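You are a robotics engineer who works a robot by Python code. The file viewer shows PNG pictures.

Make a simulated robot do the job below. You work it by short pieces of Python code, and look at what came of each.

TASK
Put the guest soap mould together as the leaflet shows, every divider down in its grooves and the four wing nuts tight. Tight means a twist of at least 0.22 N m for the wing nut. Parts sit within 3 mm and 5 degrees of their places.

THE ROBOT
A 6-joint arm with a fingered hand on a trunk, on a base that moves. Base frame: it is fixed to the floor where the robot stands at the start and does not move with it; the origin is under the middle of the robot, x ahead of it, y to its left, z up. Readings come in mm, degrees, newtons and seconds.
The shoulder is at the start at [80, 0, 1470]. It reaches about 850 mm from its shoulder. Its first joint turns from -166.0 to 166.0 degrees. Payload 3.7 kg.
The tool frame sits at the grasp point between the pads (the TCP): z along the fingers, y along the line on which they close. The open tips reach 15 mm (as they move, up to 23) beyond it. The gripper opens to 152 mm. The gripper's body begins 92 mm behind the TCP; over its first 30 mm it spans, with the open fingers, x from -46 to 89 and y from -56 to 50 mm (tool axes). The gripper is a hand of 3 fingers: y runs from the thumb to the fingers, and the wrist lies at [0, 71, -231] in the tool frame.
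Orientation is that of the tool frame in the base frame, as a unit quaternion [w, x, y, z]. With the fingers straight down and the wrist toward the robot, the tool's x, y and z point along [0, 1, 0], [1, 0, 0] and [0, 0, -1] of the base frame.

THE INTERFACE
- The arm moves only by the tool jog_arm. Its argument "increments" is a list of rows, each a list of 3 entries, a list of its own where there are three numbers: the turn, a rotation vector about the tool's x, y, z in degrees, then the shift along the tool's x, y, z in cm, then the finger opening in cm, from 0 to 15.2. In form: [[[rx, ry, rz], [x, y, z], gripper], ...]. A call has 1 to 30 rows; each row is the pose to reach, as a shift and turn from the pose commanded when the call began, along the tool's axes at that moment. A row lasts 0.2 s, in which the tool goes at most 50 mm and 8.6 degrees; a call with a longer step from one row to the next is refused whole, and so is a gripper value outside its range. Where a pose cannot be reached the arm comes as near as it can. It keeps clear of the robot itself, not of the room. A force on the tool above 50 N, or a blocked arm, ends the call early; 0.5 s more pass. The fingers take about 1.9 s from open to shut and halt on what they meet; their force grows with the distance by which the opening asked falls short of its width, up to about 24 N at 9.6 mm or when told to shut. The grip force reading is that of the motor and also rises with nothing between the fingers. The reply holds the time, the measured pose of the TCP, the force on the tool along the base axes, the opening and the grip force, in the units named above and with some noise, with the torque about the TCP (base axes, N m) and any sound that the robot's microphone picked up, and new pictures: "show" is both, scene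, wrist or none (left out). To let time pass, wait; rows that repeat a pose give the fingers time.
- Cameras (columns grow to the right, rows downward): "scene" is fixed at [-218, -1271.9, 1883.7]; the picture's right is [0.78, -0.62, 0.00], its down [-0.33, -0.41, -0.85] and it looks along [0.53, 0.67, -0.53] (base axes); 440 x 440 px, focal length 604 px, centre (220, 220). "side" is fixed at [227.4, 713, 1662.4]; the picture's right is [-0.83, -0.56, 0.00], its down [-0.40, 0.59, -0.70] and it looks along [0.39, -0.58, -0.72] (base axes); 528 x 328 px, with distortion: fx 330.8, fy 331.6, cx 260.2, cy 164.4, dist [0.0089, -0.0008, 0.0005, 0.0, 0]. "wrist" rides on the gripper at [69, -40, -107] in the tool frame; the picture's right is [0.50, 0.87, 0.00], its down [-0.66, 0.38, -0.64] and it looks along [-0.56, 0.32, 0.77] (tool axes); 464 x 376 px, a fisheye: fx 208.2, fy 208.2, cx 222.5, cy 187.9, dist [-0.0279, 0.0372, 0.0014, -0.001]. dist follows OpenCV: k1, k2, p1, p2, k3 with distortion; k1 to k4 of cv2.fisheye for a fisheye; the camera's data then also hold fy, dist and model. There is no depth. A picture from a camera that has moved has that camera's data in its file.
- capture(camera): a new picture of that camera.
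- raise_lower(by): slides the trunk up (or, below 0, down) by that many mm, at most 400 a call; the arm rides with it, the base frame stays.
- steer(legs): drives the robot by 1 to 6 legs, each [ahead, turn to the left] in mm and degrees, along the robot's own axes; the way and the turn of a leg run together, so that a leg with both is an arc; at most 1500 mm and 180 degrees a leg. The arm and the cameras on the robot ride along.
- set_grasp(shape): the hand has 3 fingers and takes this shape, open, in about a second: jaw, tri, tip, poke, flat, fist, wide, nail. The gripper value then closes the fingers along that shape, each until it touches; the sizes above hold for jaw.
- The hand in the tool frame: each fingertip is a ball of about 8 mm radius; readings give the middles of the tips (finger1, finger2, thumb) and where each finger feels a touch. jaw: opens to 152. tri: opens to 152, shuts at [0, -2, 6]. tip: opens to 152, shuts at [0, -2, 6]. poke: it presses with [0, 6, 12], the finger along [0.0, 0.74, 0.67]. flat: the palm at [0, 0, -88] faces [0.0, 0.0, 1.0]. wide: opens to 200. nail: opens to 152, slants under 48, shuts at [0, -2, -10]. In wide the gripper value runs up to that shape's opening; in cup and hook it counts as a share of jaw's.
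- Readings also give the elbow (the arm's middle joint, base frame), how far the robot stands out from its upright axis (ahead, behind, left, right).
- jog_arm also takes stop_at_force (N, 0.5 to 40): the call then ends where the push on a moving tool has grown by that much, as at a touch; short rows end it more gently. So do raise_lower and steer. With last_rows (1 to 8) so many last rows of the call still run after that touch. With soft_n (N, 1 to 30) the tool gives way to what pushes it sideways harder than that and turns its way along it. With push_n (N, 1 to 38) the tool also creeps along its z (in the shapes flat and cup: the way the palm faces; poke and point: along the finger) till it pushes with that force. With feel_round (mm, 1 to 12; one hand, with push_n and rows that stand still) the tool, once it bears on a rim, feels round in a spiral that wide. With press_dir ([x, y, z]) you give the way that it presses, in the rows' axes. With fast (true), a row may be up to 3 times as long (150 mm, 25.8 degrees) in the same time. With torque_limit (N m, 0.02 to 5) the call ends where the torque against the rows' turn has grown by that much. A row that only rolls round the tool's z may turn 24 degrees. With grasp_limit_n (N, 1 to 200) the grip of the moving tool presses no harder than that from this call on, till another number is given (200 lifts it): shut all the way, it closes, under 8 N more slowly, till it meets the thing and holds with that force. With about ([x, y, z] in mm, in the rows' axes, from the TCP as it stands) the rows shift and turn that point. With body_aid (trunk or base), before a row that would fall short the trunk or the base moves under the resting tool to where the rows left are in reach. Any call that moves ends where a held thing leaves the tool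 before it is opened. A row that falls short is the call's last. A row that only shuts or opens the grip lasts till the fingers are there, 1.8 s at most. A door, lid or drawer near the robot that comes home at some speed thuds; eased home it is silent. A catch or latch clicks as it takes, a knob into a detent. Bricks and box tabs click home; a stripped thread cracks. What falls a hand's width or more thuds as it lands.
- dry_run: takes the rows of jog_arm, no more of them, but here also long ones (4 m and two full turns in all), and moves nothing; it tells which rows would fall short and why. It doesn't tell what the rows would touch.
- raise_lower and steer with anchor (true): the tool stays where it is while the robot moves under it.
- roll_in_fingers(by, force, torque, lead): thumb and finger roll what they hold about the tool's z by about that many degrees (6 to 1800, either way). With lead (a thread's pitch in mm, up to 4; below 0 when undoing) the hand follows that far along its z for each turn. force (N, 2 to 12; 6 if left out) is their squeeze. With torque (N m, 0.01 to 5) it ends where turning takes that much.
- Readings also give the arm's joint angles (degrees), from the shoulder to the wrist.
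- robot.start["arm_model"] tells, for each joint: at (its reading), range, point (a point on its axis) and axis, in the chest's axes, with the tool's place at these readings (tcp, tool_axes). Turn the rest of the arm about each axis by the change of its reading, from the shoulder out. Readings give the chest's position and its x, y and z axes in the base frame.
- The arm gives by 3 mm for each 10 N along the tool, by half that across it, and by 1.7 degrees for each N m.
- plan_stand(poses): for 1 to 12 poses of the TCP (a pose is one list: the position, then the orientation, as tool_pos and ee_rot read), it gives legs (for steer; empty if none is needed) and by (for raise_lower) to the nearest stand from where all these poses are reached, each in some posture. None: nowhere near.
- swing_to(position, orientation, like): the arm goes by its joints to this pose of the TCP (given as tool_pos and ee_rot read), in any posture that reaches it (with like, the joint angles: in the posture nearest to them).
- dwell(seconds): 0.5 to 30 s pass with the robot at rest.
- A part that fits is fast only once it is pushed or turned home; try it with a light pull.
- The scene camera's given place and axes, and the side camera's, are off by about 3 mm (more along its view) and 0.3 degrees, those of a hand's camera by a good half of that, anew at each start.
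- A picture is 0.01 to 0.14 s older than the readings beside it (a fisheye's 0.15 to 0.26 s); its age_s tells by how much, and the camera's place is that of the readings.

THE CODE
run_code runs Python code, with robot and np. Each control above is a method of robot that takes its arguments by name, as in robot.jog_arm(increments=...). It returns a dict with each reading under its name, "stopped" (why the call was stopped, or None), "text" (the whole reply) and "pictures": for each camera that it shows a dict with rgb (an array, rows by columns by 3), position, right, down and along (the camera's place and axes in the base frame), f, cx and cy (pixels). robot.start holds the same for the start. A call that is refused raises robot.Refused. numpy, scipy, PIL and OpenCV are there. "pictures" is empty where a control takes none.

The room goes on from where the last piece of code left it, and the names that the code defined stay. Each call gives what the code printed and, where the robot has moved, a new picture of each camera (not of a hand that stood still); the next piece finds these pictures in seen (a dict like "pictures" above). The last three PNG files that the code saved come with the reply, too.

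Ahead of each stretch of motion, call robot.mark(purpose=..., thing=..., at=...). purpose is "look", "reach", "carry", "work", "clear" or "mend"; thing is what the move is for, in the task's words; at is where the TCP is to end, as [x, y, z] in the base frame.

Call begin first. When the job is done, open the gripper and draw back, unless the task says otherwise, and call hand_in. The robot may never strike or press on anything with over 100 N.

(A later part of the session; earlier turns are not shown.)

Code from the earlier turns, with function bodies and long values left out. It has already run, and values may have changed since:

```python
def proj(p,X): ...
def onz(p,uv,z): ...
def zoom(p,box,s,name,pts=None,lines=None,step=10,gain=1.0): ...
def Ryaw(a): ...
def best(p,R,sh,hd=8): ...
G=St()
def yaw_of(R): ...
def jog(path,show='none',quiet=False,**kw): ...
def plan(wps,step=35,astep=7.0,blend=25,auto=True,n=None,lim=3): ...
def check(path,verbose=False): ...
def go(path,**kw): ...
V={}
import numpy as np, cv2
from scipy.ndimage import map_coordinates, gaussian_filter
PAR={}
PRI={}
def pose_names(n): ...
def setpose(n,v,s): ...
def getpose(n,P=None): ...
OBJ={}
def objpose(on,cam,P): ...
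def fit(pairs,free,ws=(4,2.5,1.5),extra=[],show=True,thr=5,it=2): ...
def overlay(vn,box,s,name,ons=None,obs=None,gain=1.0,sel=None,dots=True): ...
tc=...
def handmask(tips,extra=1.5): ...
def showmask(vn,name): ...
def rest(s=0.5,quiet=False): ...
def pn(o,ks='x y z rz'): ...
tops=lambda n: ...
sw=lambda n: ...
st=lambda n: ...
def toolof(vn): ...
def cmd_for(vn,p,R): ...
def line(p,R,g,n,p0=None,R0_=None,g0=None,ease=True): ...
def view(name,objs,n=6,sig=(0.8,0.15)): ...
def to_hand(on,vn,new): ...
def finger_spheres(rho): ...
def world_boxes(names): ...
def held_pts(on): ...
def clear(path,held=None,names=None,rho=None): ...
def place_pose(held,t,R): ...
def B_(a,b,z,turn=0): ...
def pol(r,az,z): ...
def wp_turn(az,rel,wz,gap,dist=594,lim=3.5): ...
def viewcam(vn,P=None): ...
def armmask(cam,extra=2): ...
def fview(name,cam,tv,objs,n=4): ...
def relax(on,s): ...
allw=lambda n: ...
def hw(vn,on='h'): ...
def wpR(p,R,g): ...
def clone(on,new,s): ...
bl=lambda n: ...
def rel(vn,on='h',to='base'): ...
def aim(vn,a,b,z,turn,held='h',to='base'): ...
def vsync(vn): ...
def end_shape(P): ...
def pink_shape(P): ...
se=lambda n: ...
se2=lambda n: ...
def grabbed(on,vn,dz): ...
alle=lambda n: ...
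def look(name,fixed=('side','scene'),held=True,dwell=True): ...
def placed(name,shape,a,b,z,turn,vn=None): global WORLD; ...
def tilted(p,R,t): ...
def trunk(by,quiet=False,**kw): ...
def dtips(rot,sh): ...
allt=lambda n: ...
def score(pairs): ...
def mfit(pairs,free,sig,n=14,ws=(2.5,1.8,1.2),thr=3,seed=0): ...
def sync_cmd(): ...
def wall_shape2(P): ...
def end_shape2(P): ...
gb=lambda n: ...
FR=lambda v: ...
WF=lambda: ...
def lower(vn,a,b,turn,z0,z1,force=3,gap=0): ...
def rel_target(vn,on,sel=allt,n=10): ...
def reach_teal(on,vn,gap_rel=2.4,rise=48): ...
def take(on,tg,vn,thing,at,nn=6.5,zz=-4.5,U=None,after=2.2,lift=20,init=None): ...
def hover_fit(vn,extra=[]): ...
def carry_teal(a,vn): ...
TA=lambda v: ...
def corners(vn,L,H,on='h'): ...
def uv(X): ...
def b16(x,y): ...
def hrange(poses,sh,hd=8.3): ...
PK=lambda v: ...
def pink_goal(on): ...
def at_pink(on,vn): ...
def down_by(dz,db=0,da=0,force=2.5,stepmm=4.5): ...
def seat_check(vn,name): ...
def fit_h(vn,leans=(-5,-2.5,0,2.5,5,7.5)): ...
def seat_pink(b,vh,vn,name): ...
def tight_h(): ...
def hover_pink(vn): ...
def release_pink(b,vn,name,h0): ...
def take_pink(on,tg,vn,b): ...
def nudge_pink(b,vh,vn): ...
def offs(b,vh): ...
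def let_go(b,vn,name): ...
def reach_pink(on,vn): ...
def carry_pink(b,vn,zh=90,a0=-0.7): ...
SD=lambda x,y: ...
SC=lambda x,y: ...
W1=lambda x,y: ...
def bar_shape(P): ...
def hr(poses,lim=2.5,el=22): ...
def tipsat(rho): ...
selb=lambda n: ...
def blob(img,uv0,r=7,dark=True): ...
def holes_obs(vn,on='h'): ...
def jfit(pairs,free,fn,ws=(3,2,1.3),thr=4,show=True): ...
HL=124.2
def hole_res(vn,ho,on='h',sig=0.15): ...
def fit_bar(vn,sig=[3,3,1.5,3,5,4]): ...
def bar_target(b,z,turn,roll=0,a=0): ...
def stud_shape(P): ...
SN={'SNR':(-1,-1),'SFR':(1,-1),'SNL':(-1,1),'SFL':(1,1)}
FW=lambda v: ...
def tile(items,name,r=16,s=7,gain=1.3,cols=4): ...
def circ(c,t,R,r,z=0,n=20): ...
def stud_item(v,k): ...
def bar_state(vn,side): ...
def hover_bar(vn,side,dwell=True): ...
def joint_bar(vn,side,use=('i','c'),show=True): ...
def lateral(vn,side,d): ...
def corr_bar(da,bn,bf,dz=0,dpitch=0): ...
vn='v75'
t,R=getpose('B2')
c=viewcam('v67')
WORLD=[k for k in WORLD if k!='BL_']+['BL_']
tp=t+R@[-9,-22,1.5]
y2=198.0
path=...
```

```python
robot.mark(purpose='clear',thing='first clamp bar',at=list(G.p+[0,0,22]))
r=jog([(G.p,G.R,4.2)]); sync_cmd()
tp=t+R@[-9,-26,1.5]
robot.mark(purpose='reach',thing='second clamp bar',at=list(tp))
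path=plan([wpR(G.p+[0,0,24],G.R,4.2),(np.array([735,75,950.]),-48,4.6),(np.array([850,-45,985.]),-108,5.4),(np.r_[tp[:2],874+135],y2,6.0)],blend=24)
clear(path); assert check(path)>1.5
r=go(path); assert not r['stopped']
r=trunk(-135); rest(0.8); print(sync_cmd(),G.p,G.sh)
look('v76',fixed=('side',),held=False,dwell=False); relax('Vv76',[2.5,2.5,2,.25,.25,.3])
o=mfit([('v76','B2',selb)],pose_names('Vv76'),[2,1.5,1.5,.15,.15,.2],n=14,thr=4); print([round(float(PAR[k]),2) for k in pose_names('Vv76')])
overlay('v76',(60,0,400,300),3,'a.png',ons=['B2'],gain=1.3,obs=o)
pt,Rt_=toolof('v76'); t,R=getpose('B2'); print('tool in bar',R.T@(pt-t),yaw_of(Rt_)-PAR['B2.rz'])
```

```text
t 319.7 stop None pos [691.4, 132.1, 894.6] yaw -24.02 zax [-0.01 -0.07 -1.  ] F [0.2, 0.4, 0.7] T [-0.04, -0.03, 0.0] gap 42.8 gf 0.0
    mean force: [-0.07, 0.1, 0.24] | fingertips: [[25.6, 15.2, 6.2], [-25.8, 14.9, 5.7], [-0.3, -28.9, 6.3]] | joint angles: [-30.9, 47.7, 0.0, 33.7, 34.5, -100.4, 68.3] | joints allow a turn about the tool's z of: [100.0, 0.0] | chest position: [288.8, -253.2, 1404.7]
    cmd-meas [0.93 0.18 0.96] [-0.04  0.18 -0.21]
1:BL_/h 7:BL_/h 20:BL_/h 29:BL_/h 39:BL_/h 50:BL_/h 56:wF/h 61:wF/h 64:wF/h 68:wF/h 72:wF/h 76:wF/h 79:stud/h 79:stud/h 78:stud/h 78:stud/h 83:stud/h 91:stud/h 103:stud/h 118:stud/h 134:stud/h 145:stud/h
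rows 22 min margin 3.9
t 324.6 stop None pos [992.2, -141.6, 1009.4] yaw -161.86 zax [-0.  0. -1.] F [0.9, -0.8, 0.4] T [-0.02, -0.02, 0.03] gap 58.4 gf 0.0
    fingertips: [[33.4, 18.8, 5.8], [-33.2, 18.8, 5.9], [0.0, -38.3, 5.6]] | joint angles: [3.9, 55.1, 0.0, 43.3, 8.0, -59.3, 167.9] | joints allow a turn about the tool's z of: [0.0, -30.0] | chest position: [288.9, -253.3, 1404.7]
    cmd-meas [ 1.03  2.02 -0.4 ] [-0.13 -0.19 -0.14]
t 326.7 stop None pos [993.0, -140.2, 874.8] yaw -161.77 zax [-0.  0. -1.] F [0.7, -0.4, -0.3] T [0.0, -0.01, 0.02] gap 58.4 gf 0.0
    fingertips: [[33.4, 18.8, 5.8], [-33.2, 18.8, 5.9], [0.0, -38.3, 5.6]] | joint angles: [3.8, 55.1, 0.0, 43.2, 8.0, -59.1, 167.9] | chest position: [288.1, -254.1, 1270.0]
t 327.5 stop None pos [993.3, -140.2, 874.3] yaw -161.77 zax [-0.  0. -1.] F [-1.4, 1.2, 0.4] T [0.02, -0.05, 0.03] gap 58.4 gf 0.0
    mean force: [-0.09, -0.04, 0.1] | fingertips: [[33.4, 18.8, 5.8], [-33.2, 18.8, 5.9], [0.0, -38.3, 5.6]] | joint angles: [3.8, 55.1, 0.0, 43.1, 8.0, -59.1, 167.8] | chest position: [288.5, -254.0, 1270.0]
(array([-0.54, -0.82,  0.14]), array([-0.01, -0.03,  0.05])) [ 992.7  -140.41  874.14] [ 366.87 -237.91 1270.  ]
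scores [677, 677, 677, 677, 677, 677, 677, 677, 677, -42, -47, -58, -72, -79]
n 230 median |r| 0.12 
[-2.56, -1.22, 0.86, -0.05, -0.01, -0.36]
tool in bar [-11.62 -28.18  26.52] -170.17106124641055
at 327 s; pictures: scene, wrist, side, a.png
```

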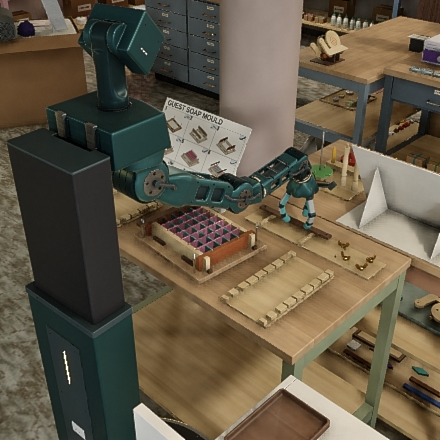

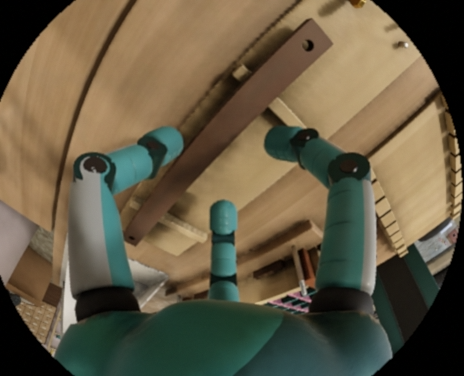

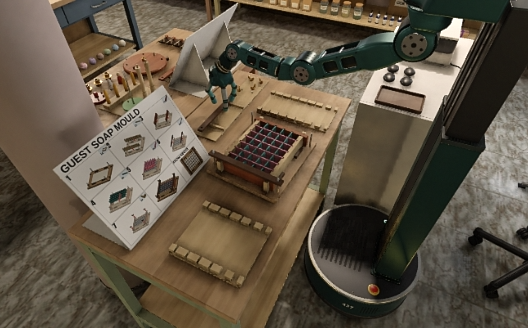

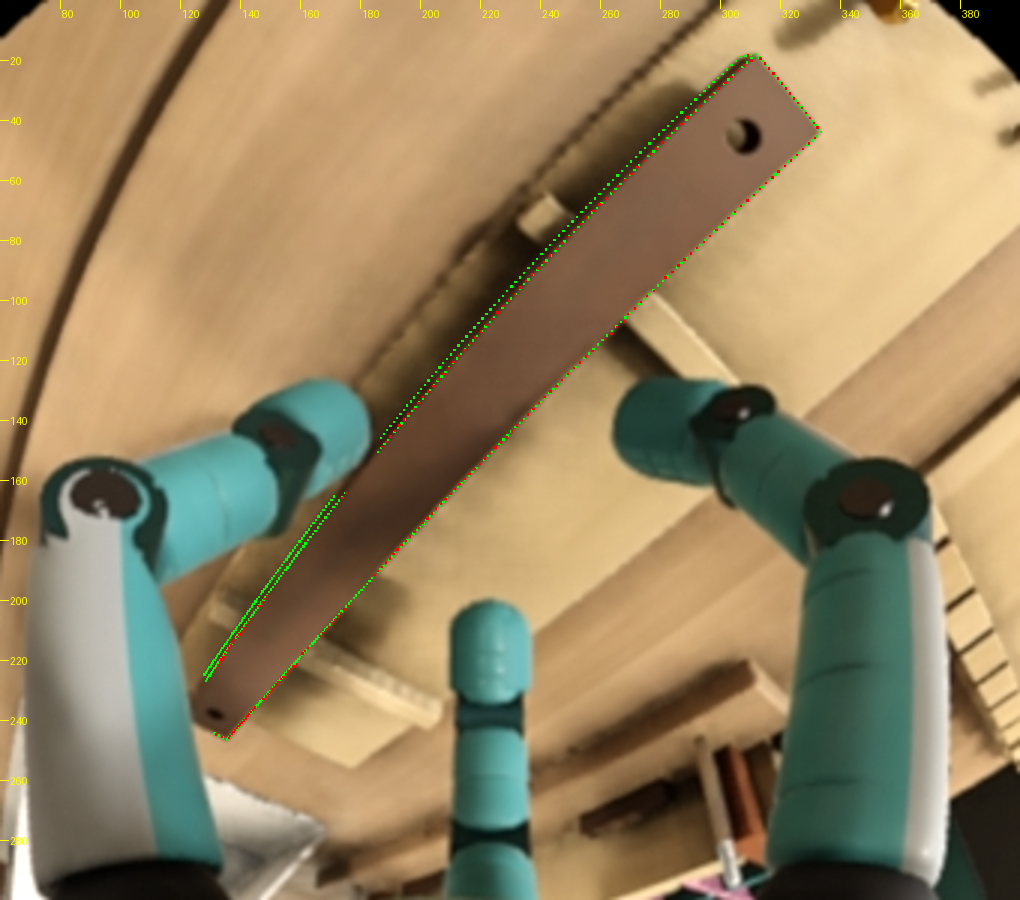

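```python
pt,Rt_=toolof('v76'); p1_,R1_=cmd_for('v76',t+R@[-9.5,-26,1.2],Rt_)
path=line(p1_,R1_,6.0,4); assert check(path)>1.5
r=jog(path,stop_at_force=4); assert not r['stopped']
r=jog([(G.p,G.R,2.6),(G.p,G.R,2.6)]); r=rest(0.7)
look('v77',fixed=(),held=False,dwell=False)
zoom(V['v77'],(60,0,400,300),3,'a.png',gain=1.3)
```

```text
rows 4 min margin 4.1
t 329.1 stop None pos [994.5, -139.0, 848.9] yaw -161.77 zax [-0.  0. -1.] F [0.1, 0.7, 0.1] T [0.0, 0.03, 0.01] gap 58.4 gf 0.1
    fingertips: [[33.4, 18.8, 5.8], [-33.2, 18.8, 5.9], [0.0, -38.3, 5.6]] | joint angles: [3.5, 56.1, 0.0, 35.2, 8.5, -52.2, 166.9] | joints allow a turn about the tool's z of: [0.0, -20.0] | chest position: [288.3, -254.0, 1270.0]
    cmd-meas [-0.01  1.05 -0.08] [-0.05 -0.28 -0.19]
t 330.6 stop None pos [994.6, -139.2, 849.0] yaw -161.77 zax [-0.  0. -1.] F [0.8, 0.2, 0.5] T [0.02, 0.0, 0.02] gap 28.7 gf 9.5
    mean force: [-0.27, -0.13, 0.27] | fingertips: [[11.1, 6.9, 2.2], [-12.4, 7.0, 1.9], [0.3, -25.8, 6.0]] | touch: [[11.4, 2.3, 2.6], [-12.4, 1.5, 2.7], [-0.2, -19.9, 6.0]] | joint angles: [3.6, 56.1, 0.0, 35.2, 8.5, -52.2, 166.9] | joints allow a turn about the tool's z of: [0.0, -20.0] | chest position: [288.3, -254.1, 1270.0]
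    cmd-meas [-0.11  1.25 -0.18] [-0.07 -0.12 -0.19]
t 331.2 stop None pos [994.6, -139.2, 849.0] yaw -161.77 zax [-0.  0. -1.] F [-0.8, 0.0, 1.1] T [0.02, -0.02, 0.0] gap 29.4 gf 8.9
    mean force: [-0.13, -0.02, 0.38] | fingertips: [[13.6, 7.7, 2.4], [-12.0, 7.1, 2.6], [0.3, -25.8, 6.0]] | touch: [[13.1, 1.3, 3.1], [-11.9, 2.5, 3.0], [0.0, -20.0, 6.1]] | joint angles: [3.6, 56.1, 0.0, 35.2, 8.5, -52.2, 166.9] | chest position: [288.4, -254.0, 1270.0]
at 331 s; pictures: scene, wrist, side, a.png
```

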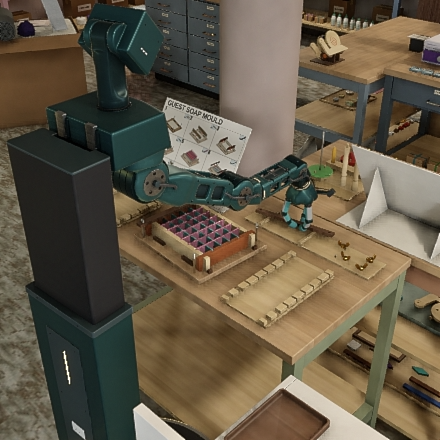

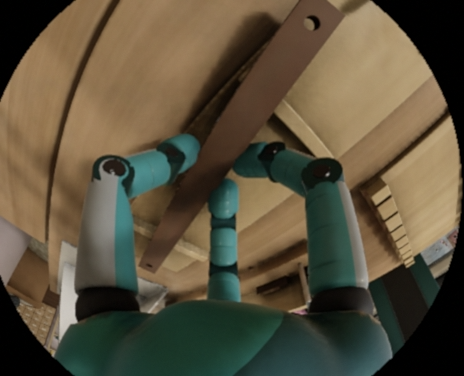

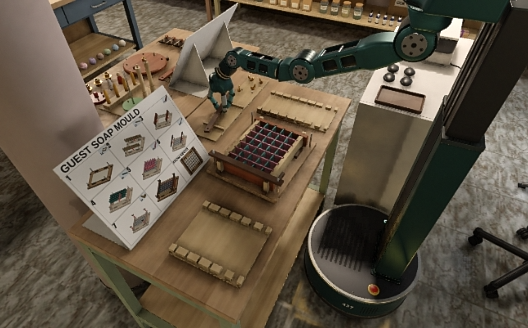

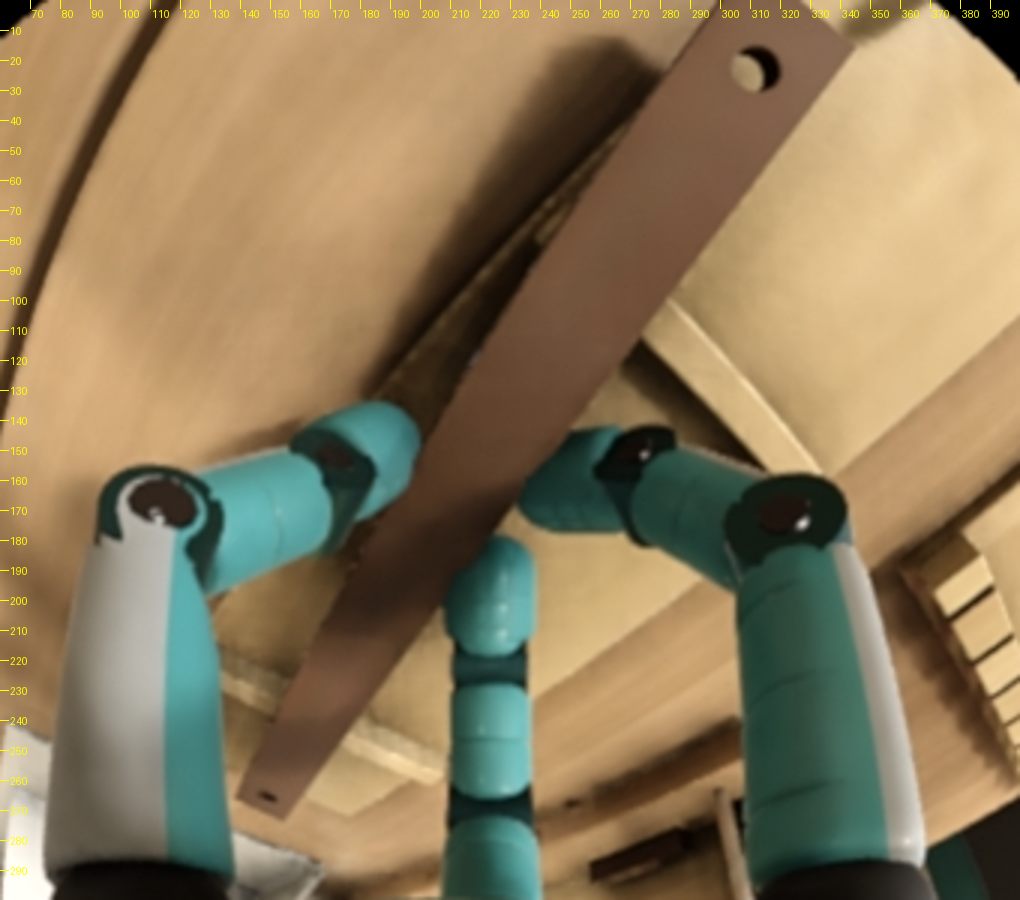

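```python
robot.mark(purpose='carry',thing='second clamp bar',at=list(B_(26,-124,56)[0]))
r=trunk(15); rest(0.6); WORLD.remove('B2')
def bar_shape2(P):
    E,B=bar_shape(P); n=12; rr=P['HR']/np.cos(np.pi/n)*0.99
    for s in(-1,1):
        for i in range(n):
            a0,a1=2*np.pi*i/n,2*np.pi*(i+1)/n
            E.append(('hole%+d'%s,(rr*np.cos(a0),s*HL+rr*np.sin(a0),0.01),(rr*np.cos(a1),s*HL+rr*np.sin(a1),0.01)))
    return E,B
PAR['HR']=3.5; PRI['HR']=(3.5,.3); OBJ['h']=dict(shape=bar_shape2,frame='tool')
look('v78',fixed=('side',),dwell=False)
setpose('h',[-26,-9.5,0.5,180,-4,-90],[3,3,1.5,3,5,3])
c=viewcam('v78'); t,R=objpose('h',c,PAR); print([proj(c,t+R@[0,s*HL,0])[0] for s in(-1,1)])
overlay('v78',(60,0,400,300),3,'a.png',ons=['h'],gain=1.3)
```

```text
t 332.2 stop None pos [994.0, -138.4, 862.8] yaw -161.77 zax [-0.  0. -1.] F [-0.9, -0.4, 0.8] T [-0.04, 0.03, -0.01] gap 28.5 gf 7.3
    fingertips: [[13.6, 7.7, 2.4], [-12.0, 7.1, 2.6], [0.3, -25.8, 6.0]] | touch: [[13.2, 2.1, 2.8], [-12.5, 1.5, 4.3], [0.4, -20.7, 6.2]] | joint angles: [3.5, 56.0, 0.0, 35.9, 8.4, -52.8, 167.0] | chest position: [288.7, -253.6, 1282.9]
t 332.8 stop None pos [993.9, -138.5, 862.9] yaw -161.77 zax [-0.  0. -1.] F [0.3, -0.7, -1.4] T [0.02, 0.01, 0.01] gap 29.6 gf 7.0
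    mean force: [0.06, 0.05, -0.39] | fingertips: [[14.2, 7.8, 2.9], [-12.9, 8.3, 3.3], [0.3, -25.8, 6.0]] | touch: [[13.7, 2.2, 2.7], [-13.4, 2.7, 2.8], [-0.1, -19.5, 5.9]] | joint angles: [3.5, 56.0, 0.0, 35.9, 8.4, -52.9, 167.0] | chest position: [288.5, -253.6, 1282.9]
[array([306.2 ,  28.17]), array([148.83, 265.64])]
at 333 s; pictures: scene, wrist, side, a.png
```

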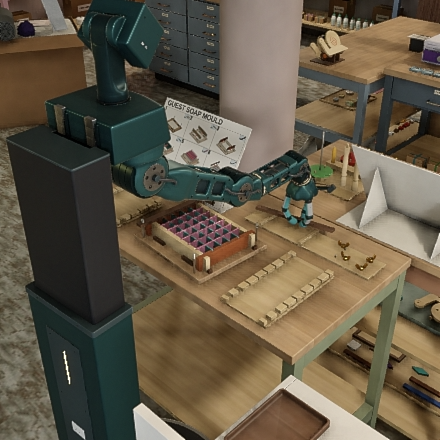

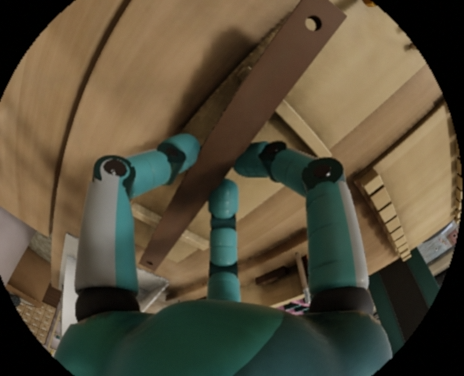

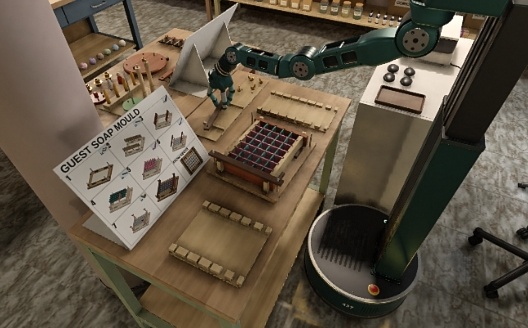

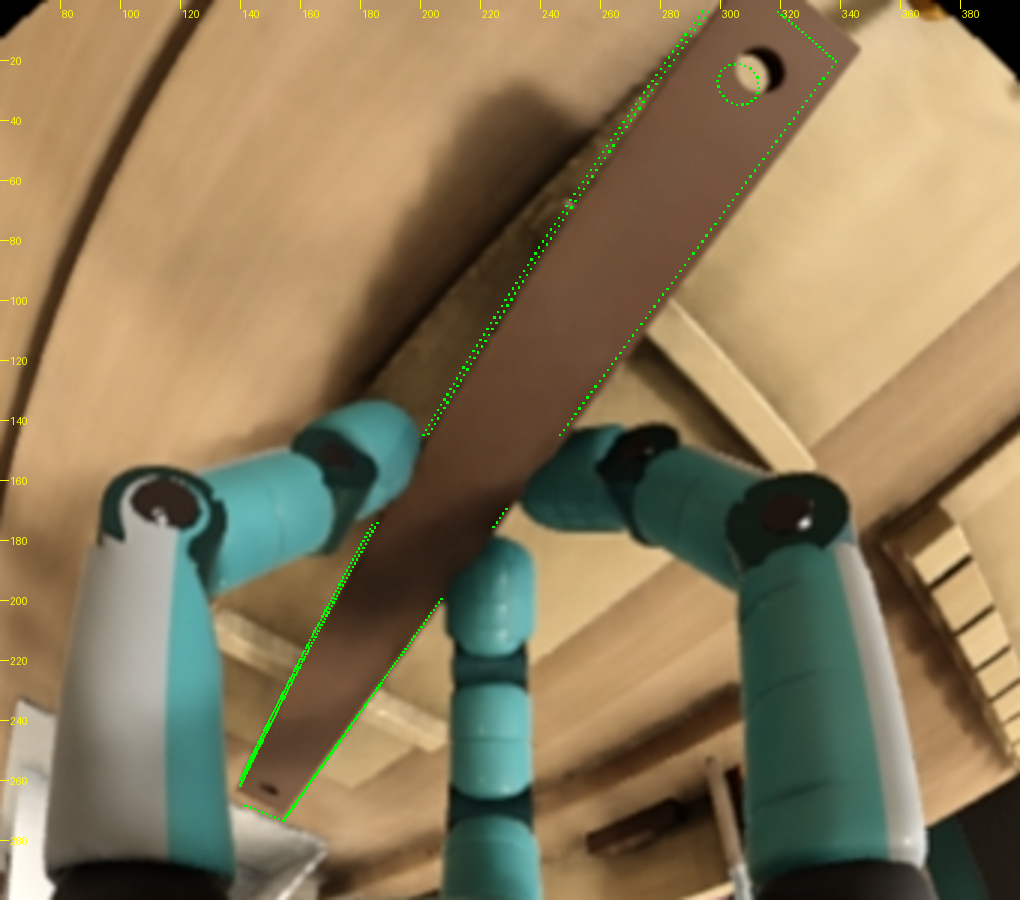

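```python
nf=lambda n:n!='hole+1'
def fit_bar(vn,sig=[3,3,1.5,3,5,4],init=None):
    relax('h',sig); c=viewcam(vn); t,R=objpose('h',c,PAR)
    if init is not None: jfit([],pose_names('h'),hole_res(vn,init,sig=0.5),ws=(1,),show=False); t,R=objpose('h',c,PAR)
    u0=proj(c,t+R@[0,HL,0])[0]; g=V[vn]['rgb'].astype(float).mean(2); x0,y0=int(u0[0])-3,int(u0[1])-3; iy,ix=np.unravel_index(g[y0:y0+7,x0:x0+7].argmin(),(7,7))
    ho=[None,blob(V[vn]['rgb'],(x0+ix+.5,y0+iy+.5),r=4.2)[0]]
    o=jfit([(vn,'h',nf)],pose_names('h'),hole_res(vn,ho),ws=(2.5,1.8,1.2)); return o,ho
o,ho=fit_bar('v78',init=[np.array([313.2,23.2]),np.array([149.5,263.])]); print(hw('v78'),ho)
o=fit([('v78','h',lambda n:n=='hole-1')],['HR'],ws=(1.2,))
overlay('v78',(120,0,360,290),3.4,'a.png',ons=['h'],gain=1.3,obs=o)
print(sync_cmd())
for roll in(0,):
    pp,pR=bar_target(-124,81,90,roll); print(pp.round(1),yaw_of(pR),pR[:,2].round(3),hr([(pp+[0,0,z],pR) for z in(-27,0,20)]))
```

```text
n 383 med 0.17 pts [-1.7 -0.7] h.x=-23.21(0.17) h.y=-9.59(0.08) h.z=-0.62(0.21) h.rx=178.45(0.13) h.ry=-8.46(0.76) h.rz=-89.73(0.04)
(array([ 997.03, -112.95,  864.97]), array([-1.4 ,  8.68, 17.98])) [None, array([149.87, 263.11])]
n 8 median |r| 0.34 HR=3.56(0.05)
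(array([-0.95,  0.4 , -0.13]), array([-0.01,  0.02, -0.01]))
[ 732.2 -130.3  919. ] -86.16413775308416 [-0.04  0.14 -0.99] (1379, 1479)
at 333 s; pictures: scene, wrist, side, a.png
```

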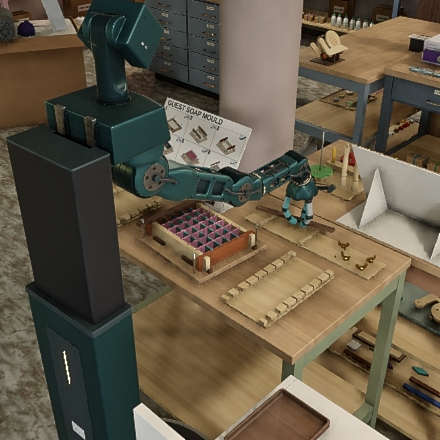

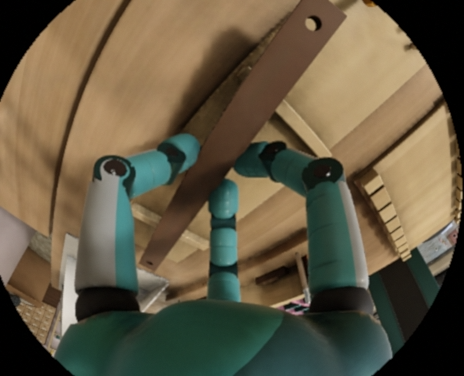

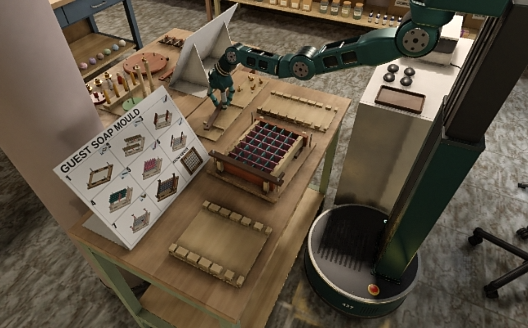

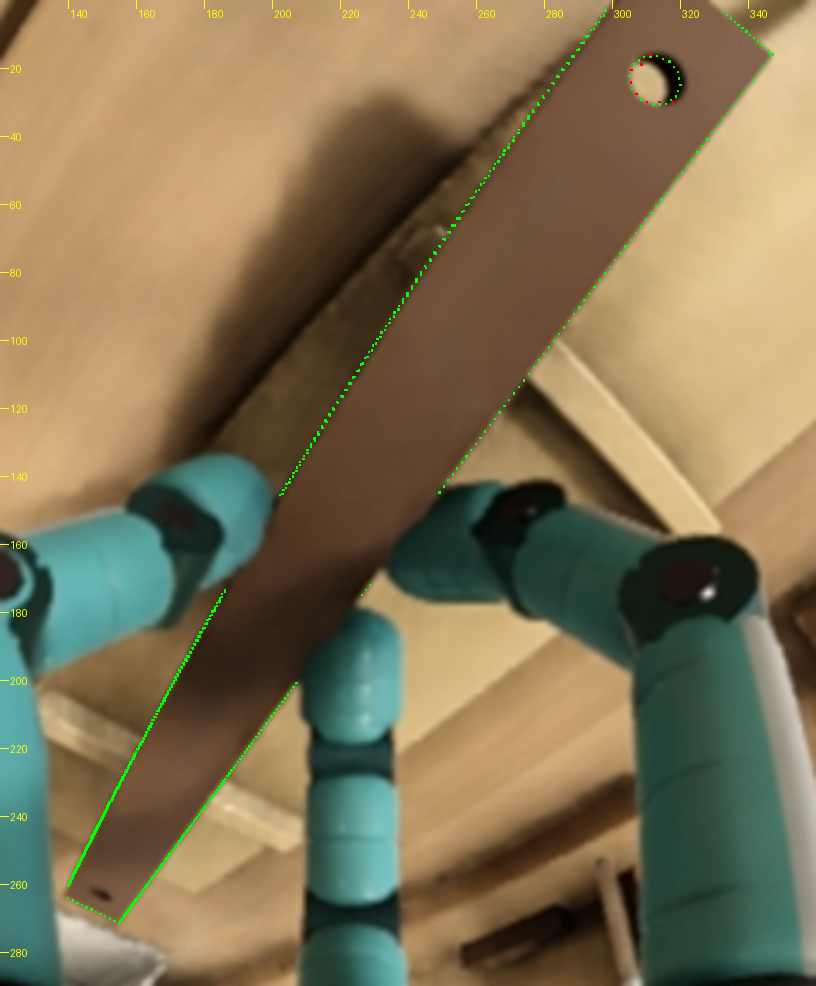

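```python
def ring_pts(vn,uvc,pts,w=2.0,sign=0):
    g=gaussian_filter(V[vn]['rgb'].astype(float),(0.5,0.5,0)); out=[]
    for u in pts:
        n=(u-uvc)/np.linalg.norm(u-uvc); s=np.arange(-w,w+.01,.1); q=u+s[:,None]*n
        pr=np.stack([map_coordinates(g[:,:,k],[q[:,1]-.5,q[:,0]-.5],order=3,mode='nearest') for k in range(3)],1); d=np.gradient(pr.mean(1),s)
        i=np.argmax(np.abs(d) if sign==0 else sign*d); out.append((q[i],d[i]))
    return out
its=[]; c=viewcam('v78'); r0=PAR['h.ry']
for ry in(-8.5,-5,-2):
    PAR['h.ry']=ry; t,R=objpose('h',c,PAR); th=t+R@[0,-HL,0]
    its.append(('v78',proj(c,th)[0],str(ry),[circ(c,th,R,3.6,0,30),circ(c,th,R,3.6,-8.7,30)]))
PAR['h.ry']=r0
tile(its,'a.png',r=12,s=15,cols=3,gain=1.6)
```

```text
at 333 s; pictures: a.png
```

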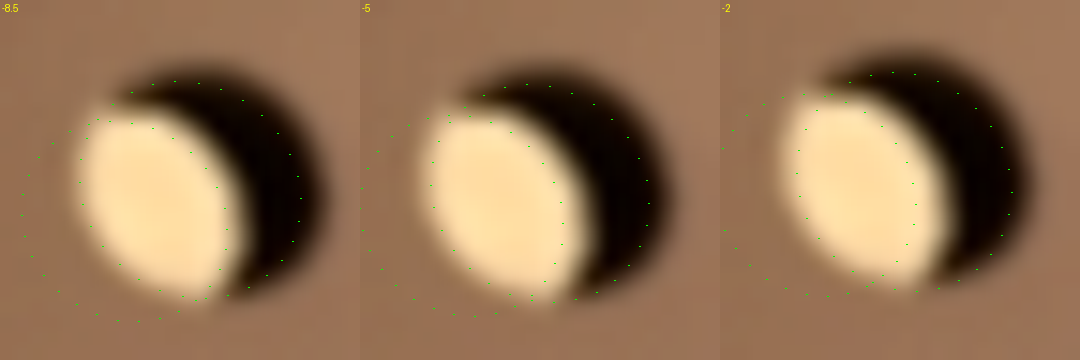

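```python
PAR['HR']=3.95; PAR['h.ry']=-6.3
nf=lambda n:n not in('hole+1','bot')
o,ho=fit_bar('v78',[2,2,1.5,3,0.3,3])
r=trunk(122); rest(0.5); print(sync_cmd(),G.p,G.sh)
pp,pR=bar_target(-124,81,90,1.0,a=-0.5); print(pp,pR[:,2])
w=wpR(pp+[0,0,20],pR,2.6)
path=plan([(np.array([880,-150,968.]),-128,2.6,0.4*w[3]),w,wpR(pp,pR,2.6)],blend=18,step=32,astep=6)
clear(path,'h'); m=check(path); print(G.maxtilt); assert m>1.5
def hover_bar(vn,side,dwell=True):
    look(vn,fixed=('side','scene'),dwell=dwell); ks=('SNL','SFL') if side>0 else ('SNR','SFR')
    relax('V'+vn,[2,2,2,.3,.3,.3]); o2,ho=fit_bar(vn,[1.5,1.5,1,2,.5,2])
    ex=[(vn,k,lambda n:n.startswith('top')) for k in WORLD if k[0]=='P']
    o=mfit(FW(vn)+ex+[(vn,k,allt) for k in SN],pose_names('V'+vn),[1.2,1.2,1.2,.15,.15,.15],n=8,thr=5)
    print([round(float(PAR[k]),2) for k in pose_names('V'+vn)],rel(vn))
    overlay(vn,(40,0,400,300),3,'a.png',ons=['h','wF','wN','eL','eR']+list(ks),gain=1.3,obs=o+o2)
    c=viewcam(vn); t,R=objpose('h',c,PAR); its=[]
    for k in ks:
        ts,Rs=objpose(k,c,PAR); s=1 if np.linalg.norm(t+R@[0,HL,0]-ts)<50 else -1; th=t+R@[0,s*HL,0]
        its.append((vn,proj(c,ts+[0,0,-3])[0],k,[circ(c,ts,Rs,2.9,z) for z in(0,-17,-30,-45)]+[circ(c,th,R,3.95)]))
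    tile(its,'b.png',r=32,s=8,cols=2)
    return bar_state(vn,side)
```

```text
n 278 med 0.18 pts [-1.2 -0.8] h.x=-22.51(0.18) h.y=-9.33(0.09) h.z=-0.28(0.22) h.rx=178.76(0.13) h.ry=-6.35(0.29) h.rz=-89.70(0.04)
t 335.0 stop None pos [994.1, -137.5, 984.5] yaw -161.77 zax [-0.  0. -1.] F [-0.2, -0.5, -0.5] T [0.01, -0.04, 0.02] gap 30.3 gf 9.9
    fingertips: [[13.3, 7.4, 2.4], [-13.5, 6.4, 1.8], [-0.2, -25.8, 7.0]] | touch: [[12.9, 1.5, 2.1], [-13.0, 2.0, 3.1], [-0.4, -20.0, 5.9]] | joint angles: [3.5, 56.0, 0.0, 35.6, 8.4, -52.4, 166.9] | chest position: [289.9, -254.2, 1406.0]
t 335.5 stop None pos [994.0, -137.5, 985.0] yaw -161.77 zax [-0.  0. -1.] F [0.7, 1.2, -0.8] T [-0.01, -0.02, 0.0] gap 30.3 gf 10.0
    mean force: [-0.39, -0.29, -0.49] | fingertips: [[13.3, 7.4, 2.4], [-13.5, 6.4, 1.8], [-0.2, -25.8, 7.0]] | touch: [[12.8, 1.6, 1.9], [-13.2, 1.9, 3.0], [0.5, -20.0, 6.2]] | joint angles: [3.5, 56.0, 0.0, 35.6, 8.4, -52.5, 167.0] | chest position: [289.7, -254.2, 1405.9]
(array([-0.36, -0.54,  0.  ]), array([0., 0., 0.])) [ 993.18 -138.09  985.69] [ 368.07 -238.11 1405.9 ]
[ 730.99 -130.26  920.01] [-0.03  0.09 -1.  ]
89:leaflet/p 93:leaflet/p 94:stud/p 74:stud/p 59:stud/p 52:stud/p 47:stud/p 42:stud/h 33:stud/h 32:stud/h 32:stud/p 27:stud/p 23:stud/p 13:stud/p 2:stud/p
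rows 15 min margin 7.4
0
at 336 s; pictures: scene, wrist, side
```

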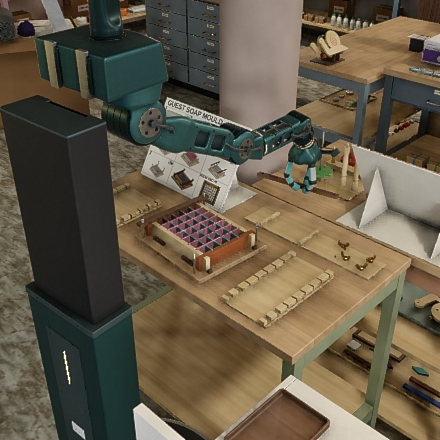

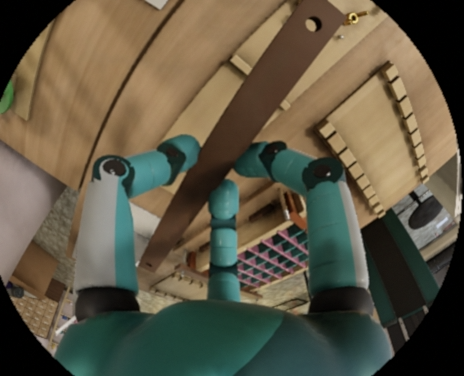

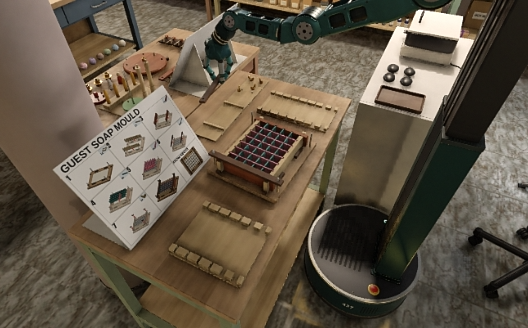

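```python
look('v79',fixed=(),dwell=False); o,ho=fit_bar('v79',[1.5,1.5,1,2,.5,2])
pp,pR=bar_target(-124,82,90,1.0,a=-0.5); w=wpR(pp+[0,0,20],pR,2.6)
path=plan([(np.array([880,-150,968.]),-128,2.6,0.4*w[3]),w,wpR(pp,pR,2.6)],blend=18,step=32,astep=6)
assert check(path)>1.5
r=go(path); assert not r['stopped']
d=hover_bar('v80',-1)
```

```text
n 279 med 0.22 pts [-1.2 -0.2] h.x=-22.48(0.18) h.y=-9.33(0.09) h.z=-0.99(0.21) h.rx=179.56(0.12) h.ry=-6.54(0.48) h.rz=-89.51(0.04)
rows 15 min margin 7.6
t 339.0 stop None pos [731.9, -129.8, 919.6] yaw -85.98 zax [-0.01  0.1  -0.99] F [0.5, -1.0, 0.2] T [0.02, -0.01, 0.02] gap 30.1 gf 9.8
    fingertips: [[13.3, 7.4, 2.4], [-13.5, 6.4, 1.8], [-0.2, -25.8, 7.0]] | touch: [[12.8, 1.8, 3.0], [-13.3, 2.6, 2.8], [0.1, -20.1, 6.1]] | joint angles: [9.1, 13.8, 0.0, 96.7, 48.0, -105.6, 104.2] | joints allow a turn about the tool's z of: [70.0, -10.0] | chest position: [289.8, -254.4, 1405.9]
    cmd-meas [-0.9  -0.31  0.99] [-0.31  0.    0.13]
n 254 med 0.32 pts [-1.   0.4] h.x=-22.78(0.18) h.y=-8.98(0.09) h.z=-0.93(0.21) h.rx=178.97(0.13) h.ry=-6.70(0.48) h.rz=-89.68(0.04)
scores [5298, 5297, 5296, 5296, 5295, 5288, 3911, 2620]
n 1525 median |r| 0.30 
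[-0.79, 2.15, -0.3, 0.21, -0.08, 0.07] (array([   0.22, -123.02,   80.79]), array([-0.65,  0.83, 90.12]))
lower mouths - stud tops: near [-0.06  0.2   3.17] far [0.62 1.14 5.98]  top-bottom [-0.1   0.13  8.71]
at 339 s; pictures: scene, wrist, side, a.png, b.png
```

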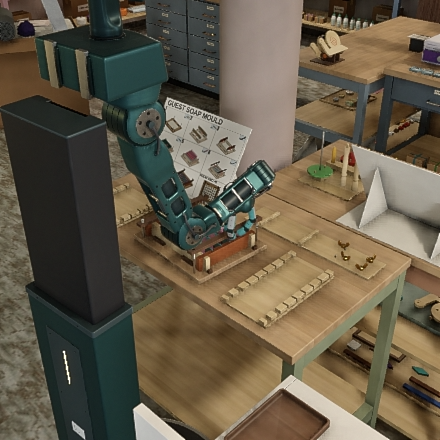

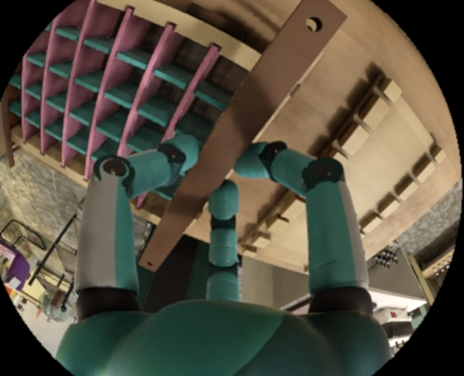

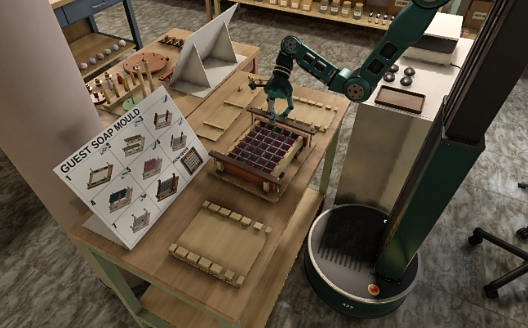

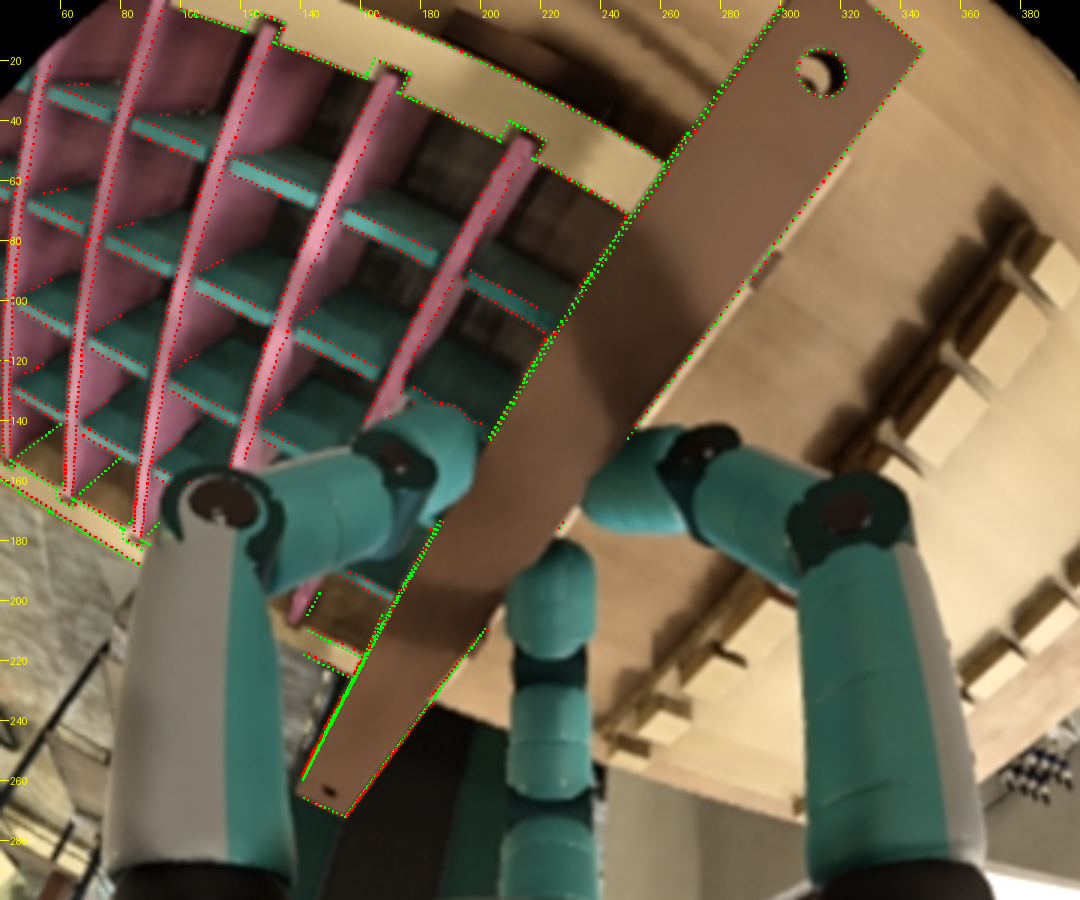

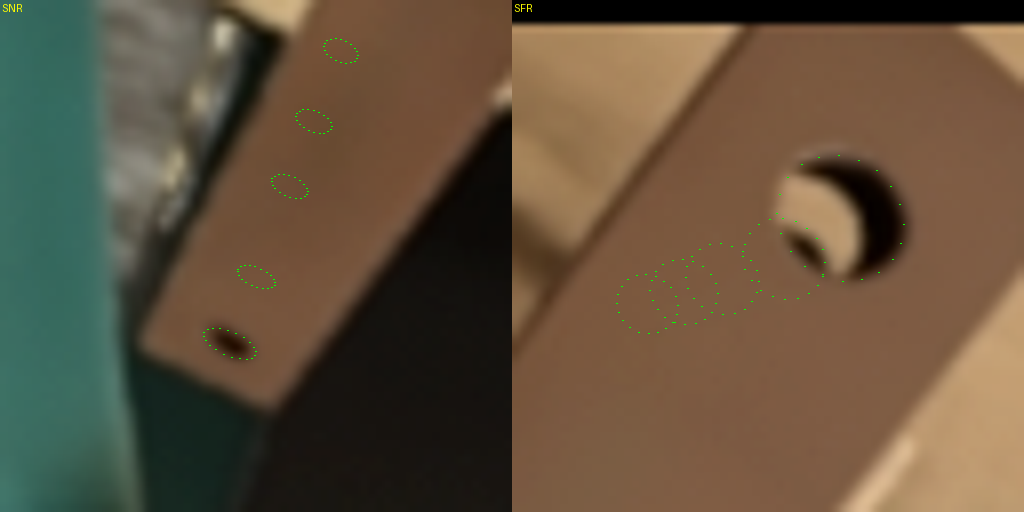

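```python
h0=np.array([PAR[k] for k in pose_names('h')])
p1_,R1_=corr_bar(0.3,0.2,1.1,dz=-2,dpitch=0.3)
path=[(p1_+[0,0,-3*i],R1_,2.6) for i in range(4)]
r=jog(path,stop_at_force=2.5); assert not r['stopped']
look('v81',fixed=('side',)); relax('h',[1,1,1,3,.5,2]); o=jfit([('v81','h',lambda n:n.startswith('top'))],pose_names('h'),lambda P:np.zeros(1))
print('moved in hand',(np.array([PAR[k] for k in pose_names('h')])-h0).round(2),G.last['mean force'])
zoom(V['v81'],(120,0,360,290),3.4,'a.png',gain=1.3); zoom(V['v81i'],(235,85,335,160),10,'b.png',gain=1.5)
```

```text
t 341.0 stop None pos [730.6, -130.0, 908.5] yaw -86.10 zax [-0.02  0.09 -1.  ] F [0.8, -0.3, -0.2] T [-0.01, 0.01, -0.03] gap 30.1 gf 9.6
    fingertips: [[13.3, 7.4, 2.4], [-11.6, 7.2, 2.6], [-0.2, -25.8, 7.0]] | touch: [[12.8, 2.2, 2.9], [-12.5, 1.9, 2.4], [-0.8, -19.9, 5.6]] | joint angles: [9.0, 13.5, 0.0, 94.8, 47.2, -104.3, 102.7] | joints allow a turn about the tool's z of: [70.0, -20.0] | chest position: [289.6, -254.3, 1405.9]
    cmd-meas [ 0.1  -0.86  0.97] [ 0.25 -0.03  0.01]
n 257 med 0.37 pts [0.] h.x=-23.61(0.41) h.y=-9.79(0.15) h.z=-1.44(0.36) h.rx=177.99(0.22) h.ry=-6.88(0.48) h.rz=-89.52(0.08)
moved in hand [-0.83 -0.82 -0.51 -0.99 -0.18  0.15] [0.05, -0.16, -0.2]
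at 341 s; pictures: scene, wrist, side, a.png, b.png
```

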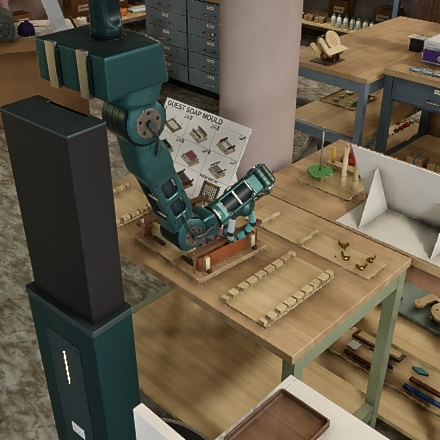

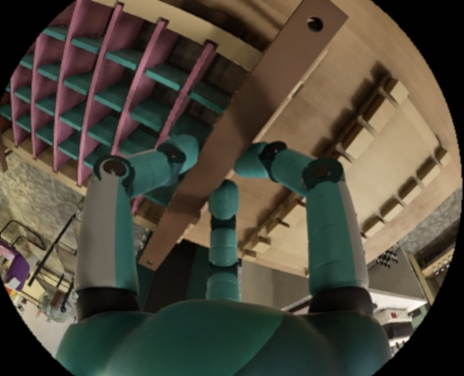

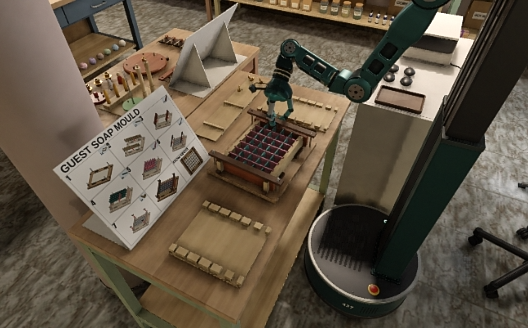

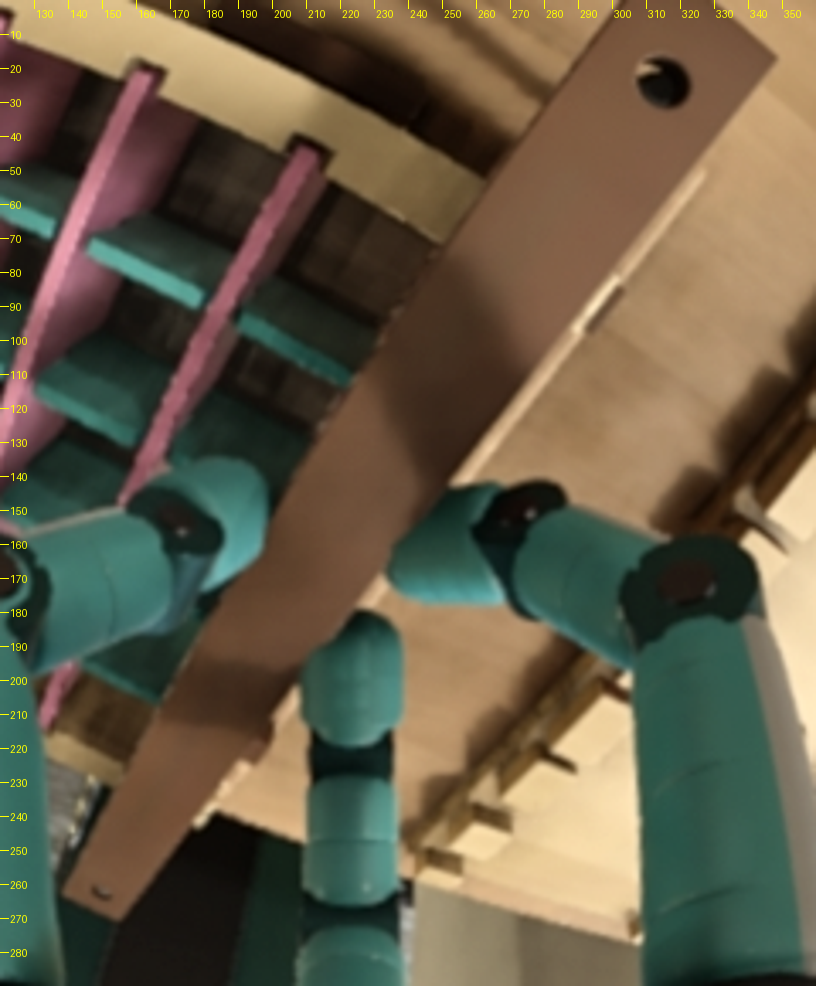

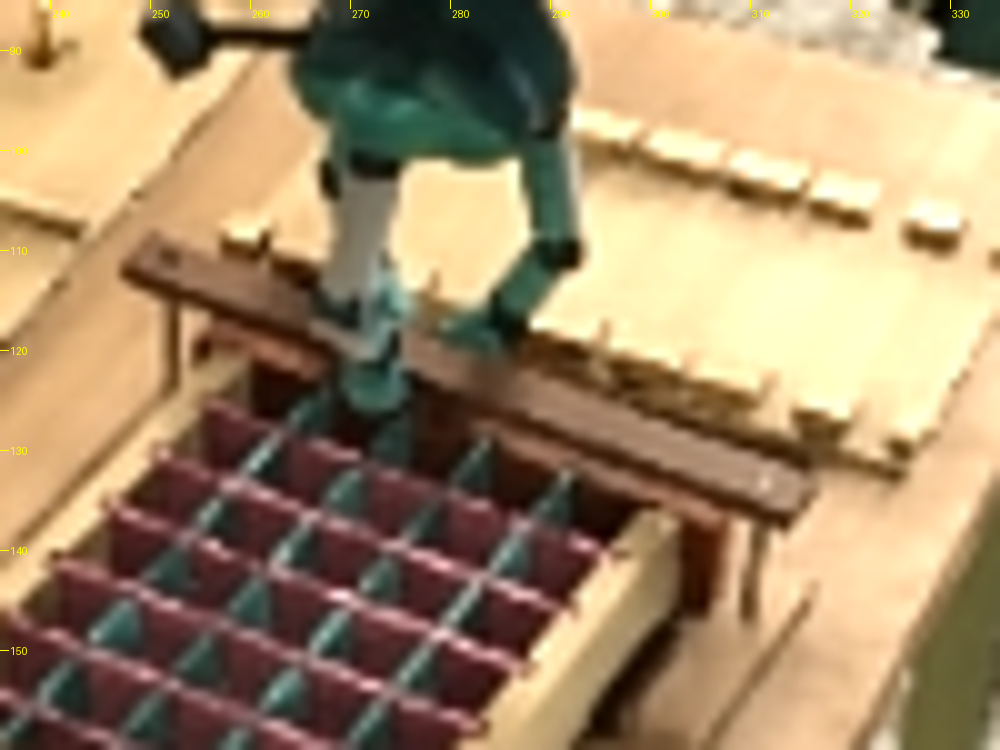

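```python
path=[(G.p+[0,0,-z],G.R,2.6) for z in(4.5,9,12.5)]; assert check(path)>1
r=jog(path,stop_at_force=2.5)
look('v82',fixed=('side',)); print(G.last['mean force'])
zoom(V['v82'],(120,0,360,290),3.4,'a.png',gain=1.3); zoom(V['v82i'],(235,85,335,160),10,'b.png',gain=1.3)
```

```text
rows 3 min margin 11.2
t 342.9 stop stopped in row 3: the force on the tool changed by as much as was asked; the commanded pose now lies on the row's line, as far along as the tool got pos [730.4, -130.4, 899.1] yaw -86.10 zax [-0.02  0.09 -1.  ] F [0.0, 0.0, 0.2] T [0.01, -0.04, -0.04] gap 30.1 gf 10.2
    fingertips: [[13.3, 7.4, 2.4], [-11.6, 7.2, 2.6], [-0.2, -25.8, 7.0]] | touch: [[12.8, 2.2, 3.2], [-13.1, 2.4, 3.3], [0.4, -20.1, 5.6]] | joint angles: [9.1, 13.2, 0.0, 92.9, 46.9, -102.8, 101.0] | joints allow a turn about the tool's z of: [70.0, -20.0] | chest position: [289.7, -254.3, 1405.9] | stopped in row 3: the force on the tool changed by as much as was asked; the commanded pose now lies on the row's line, as far along as the tool got
    cmd-meas [0. 0. 0.] [0. 0. 0.]
[-0.48, -0.66, 0.36]
at 343 s; pictures: scene, wrist, side, a.png, b.png
```

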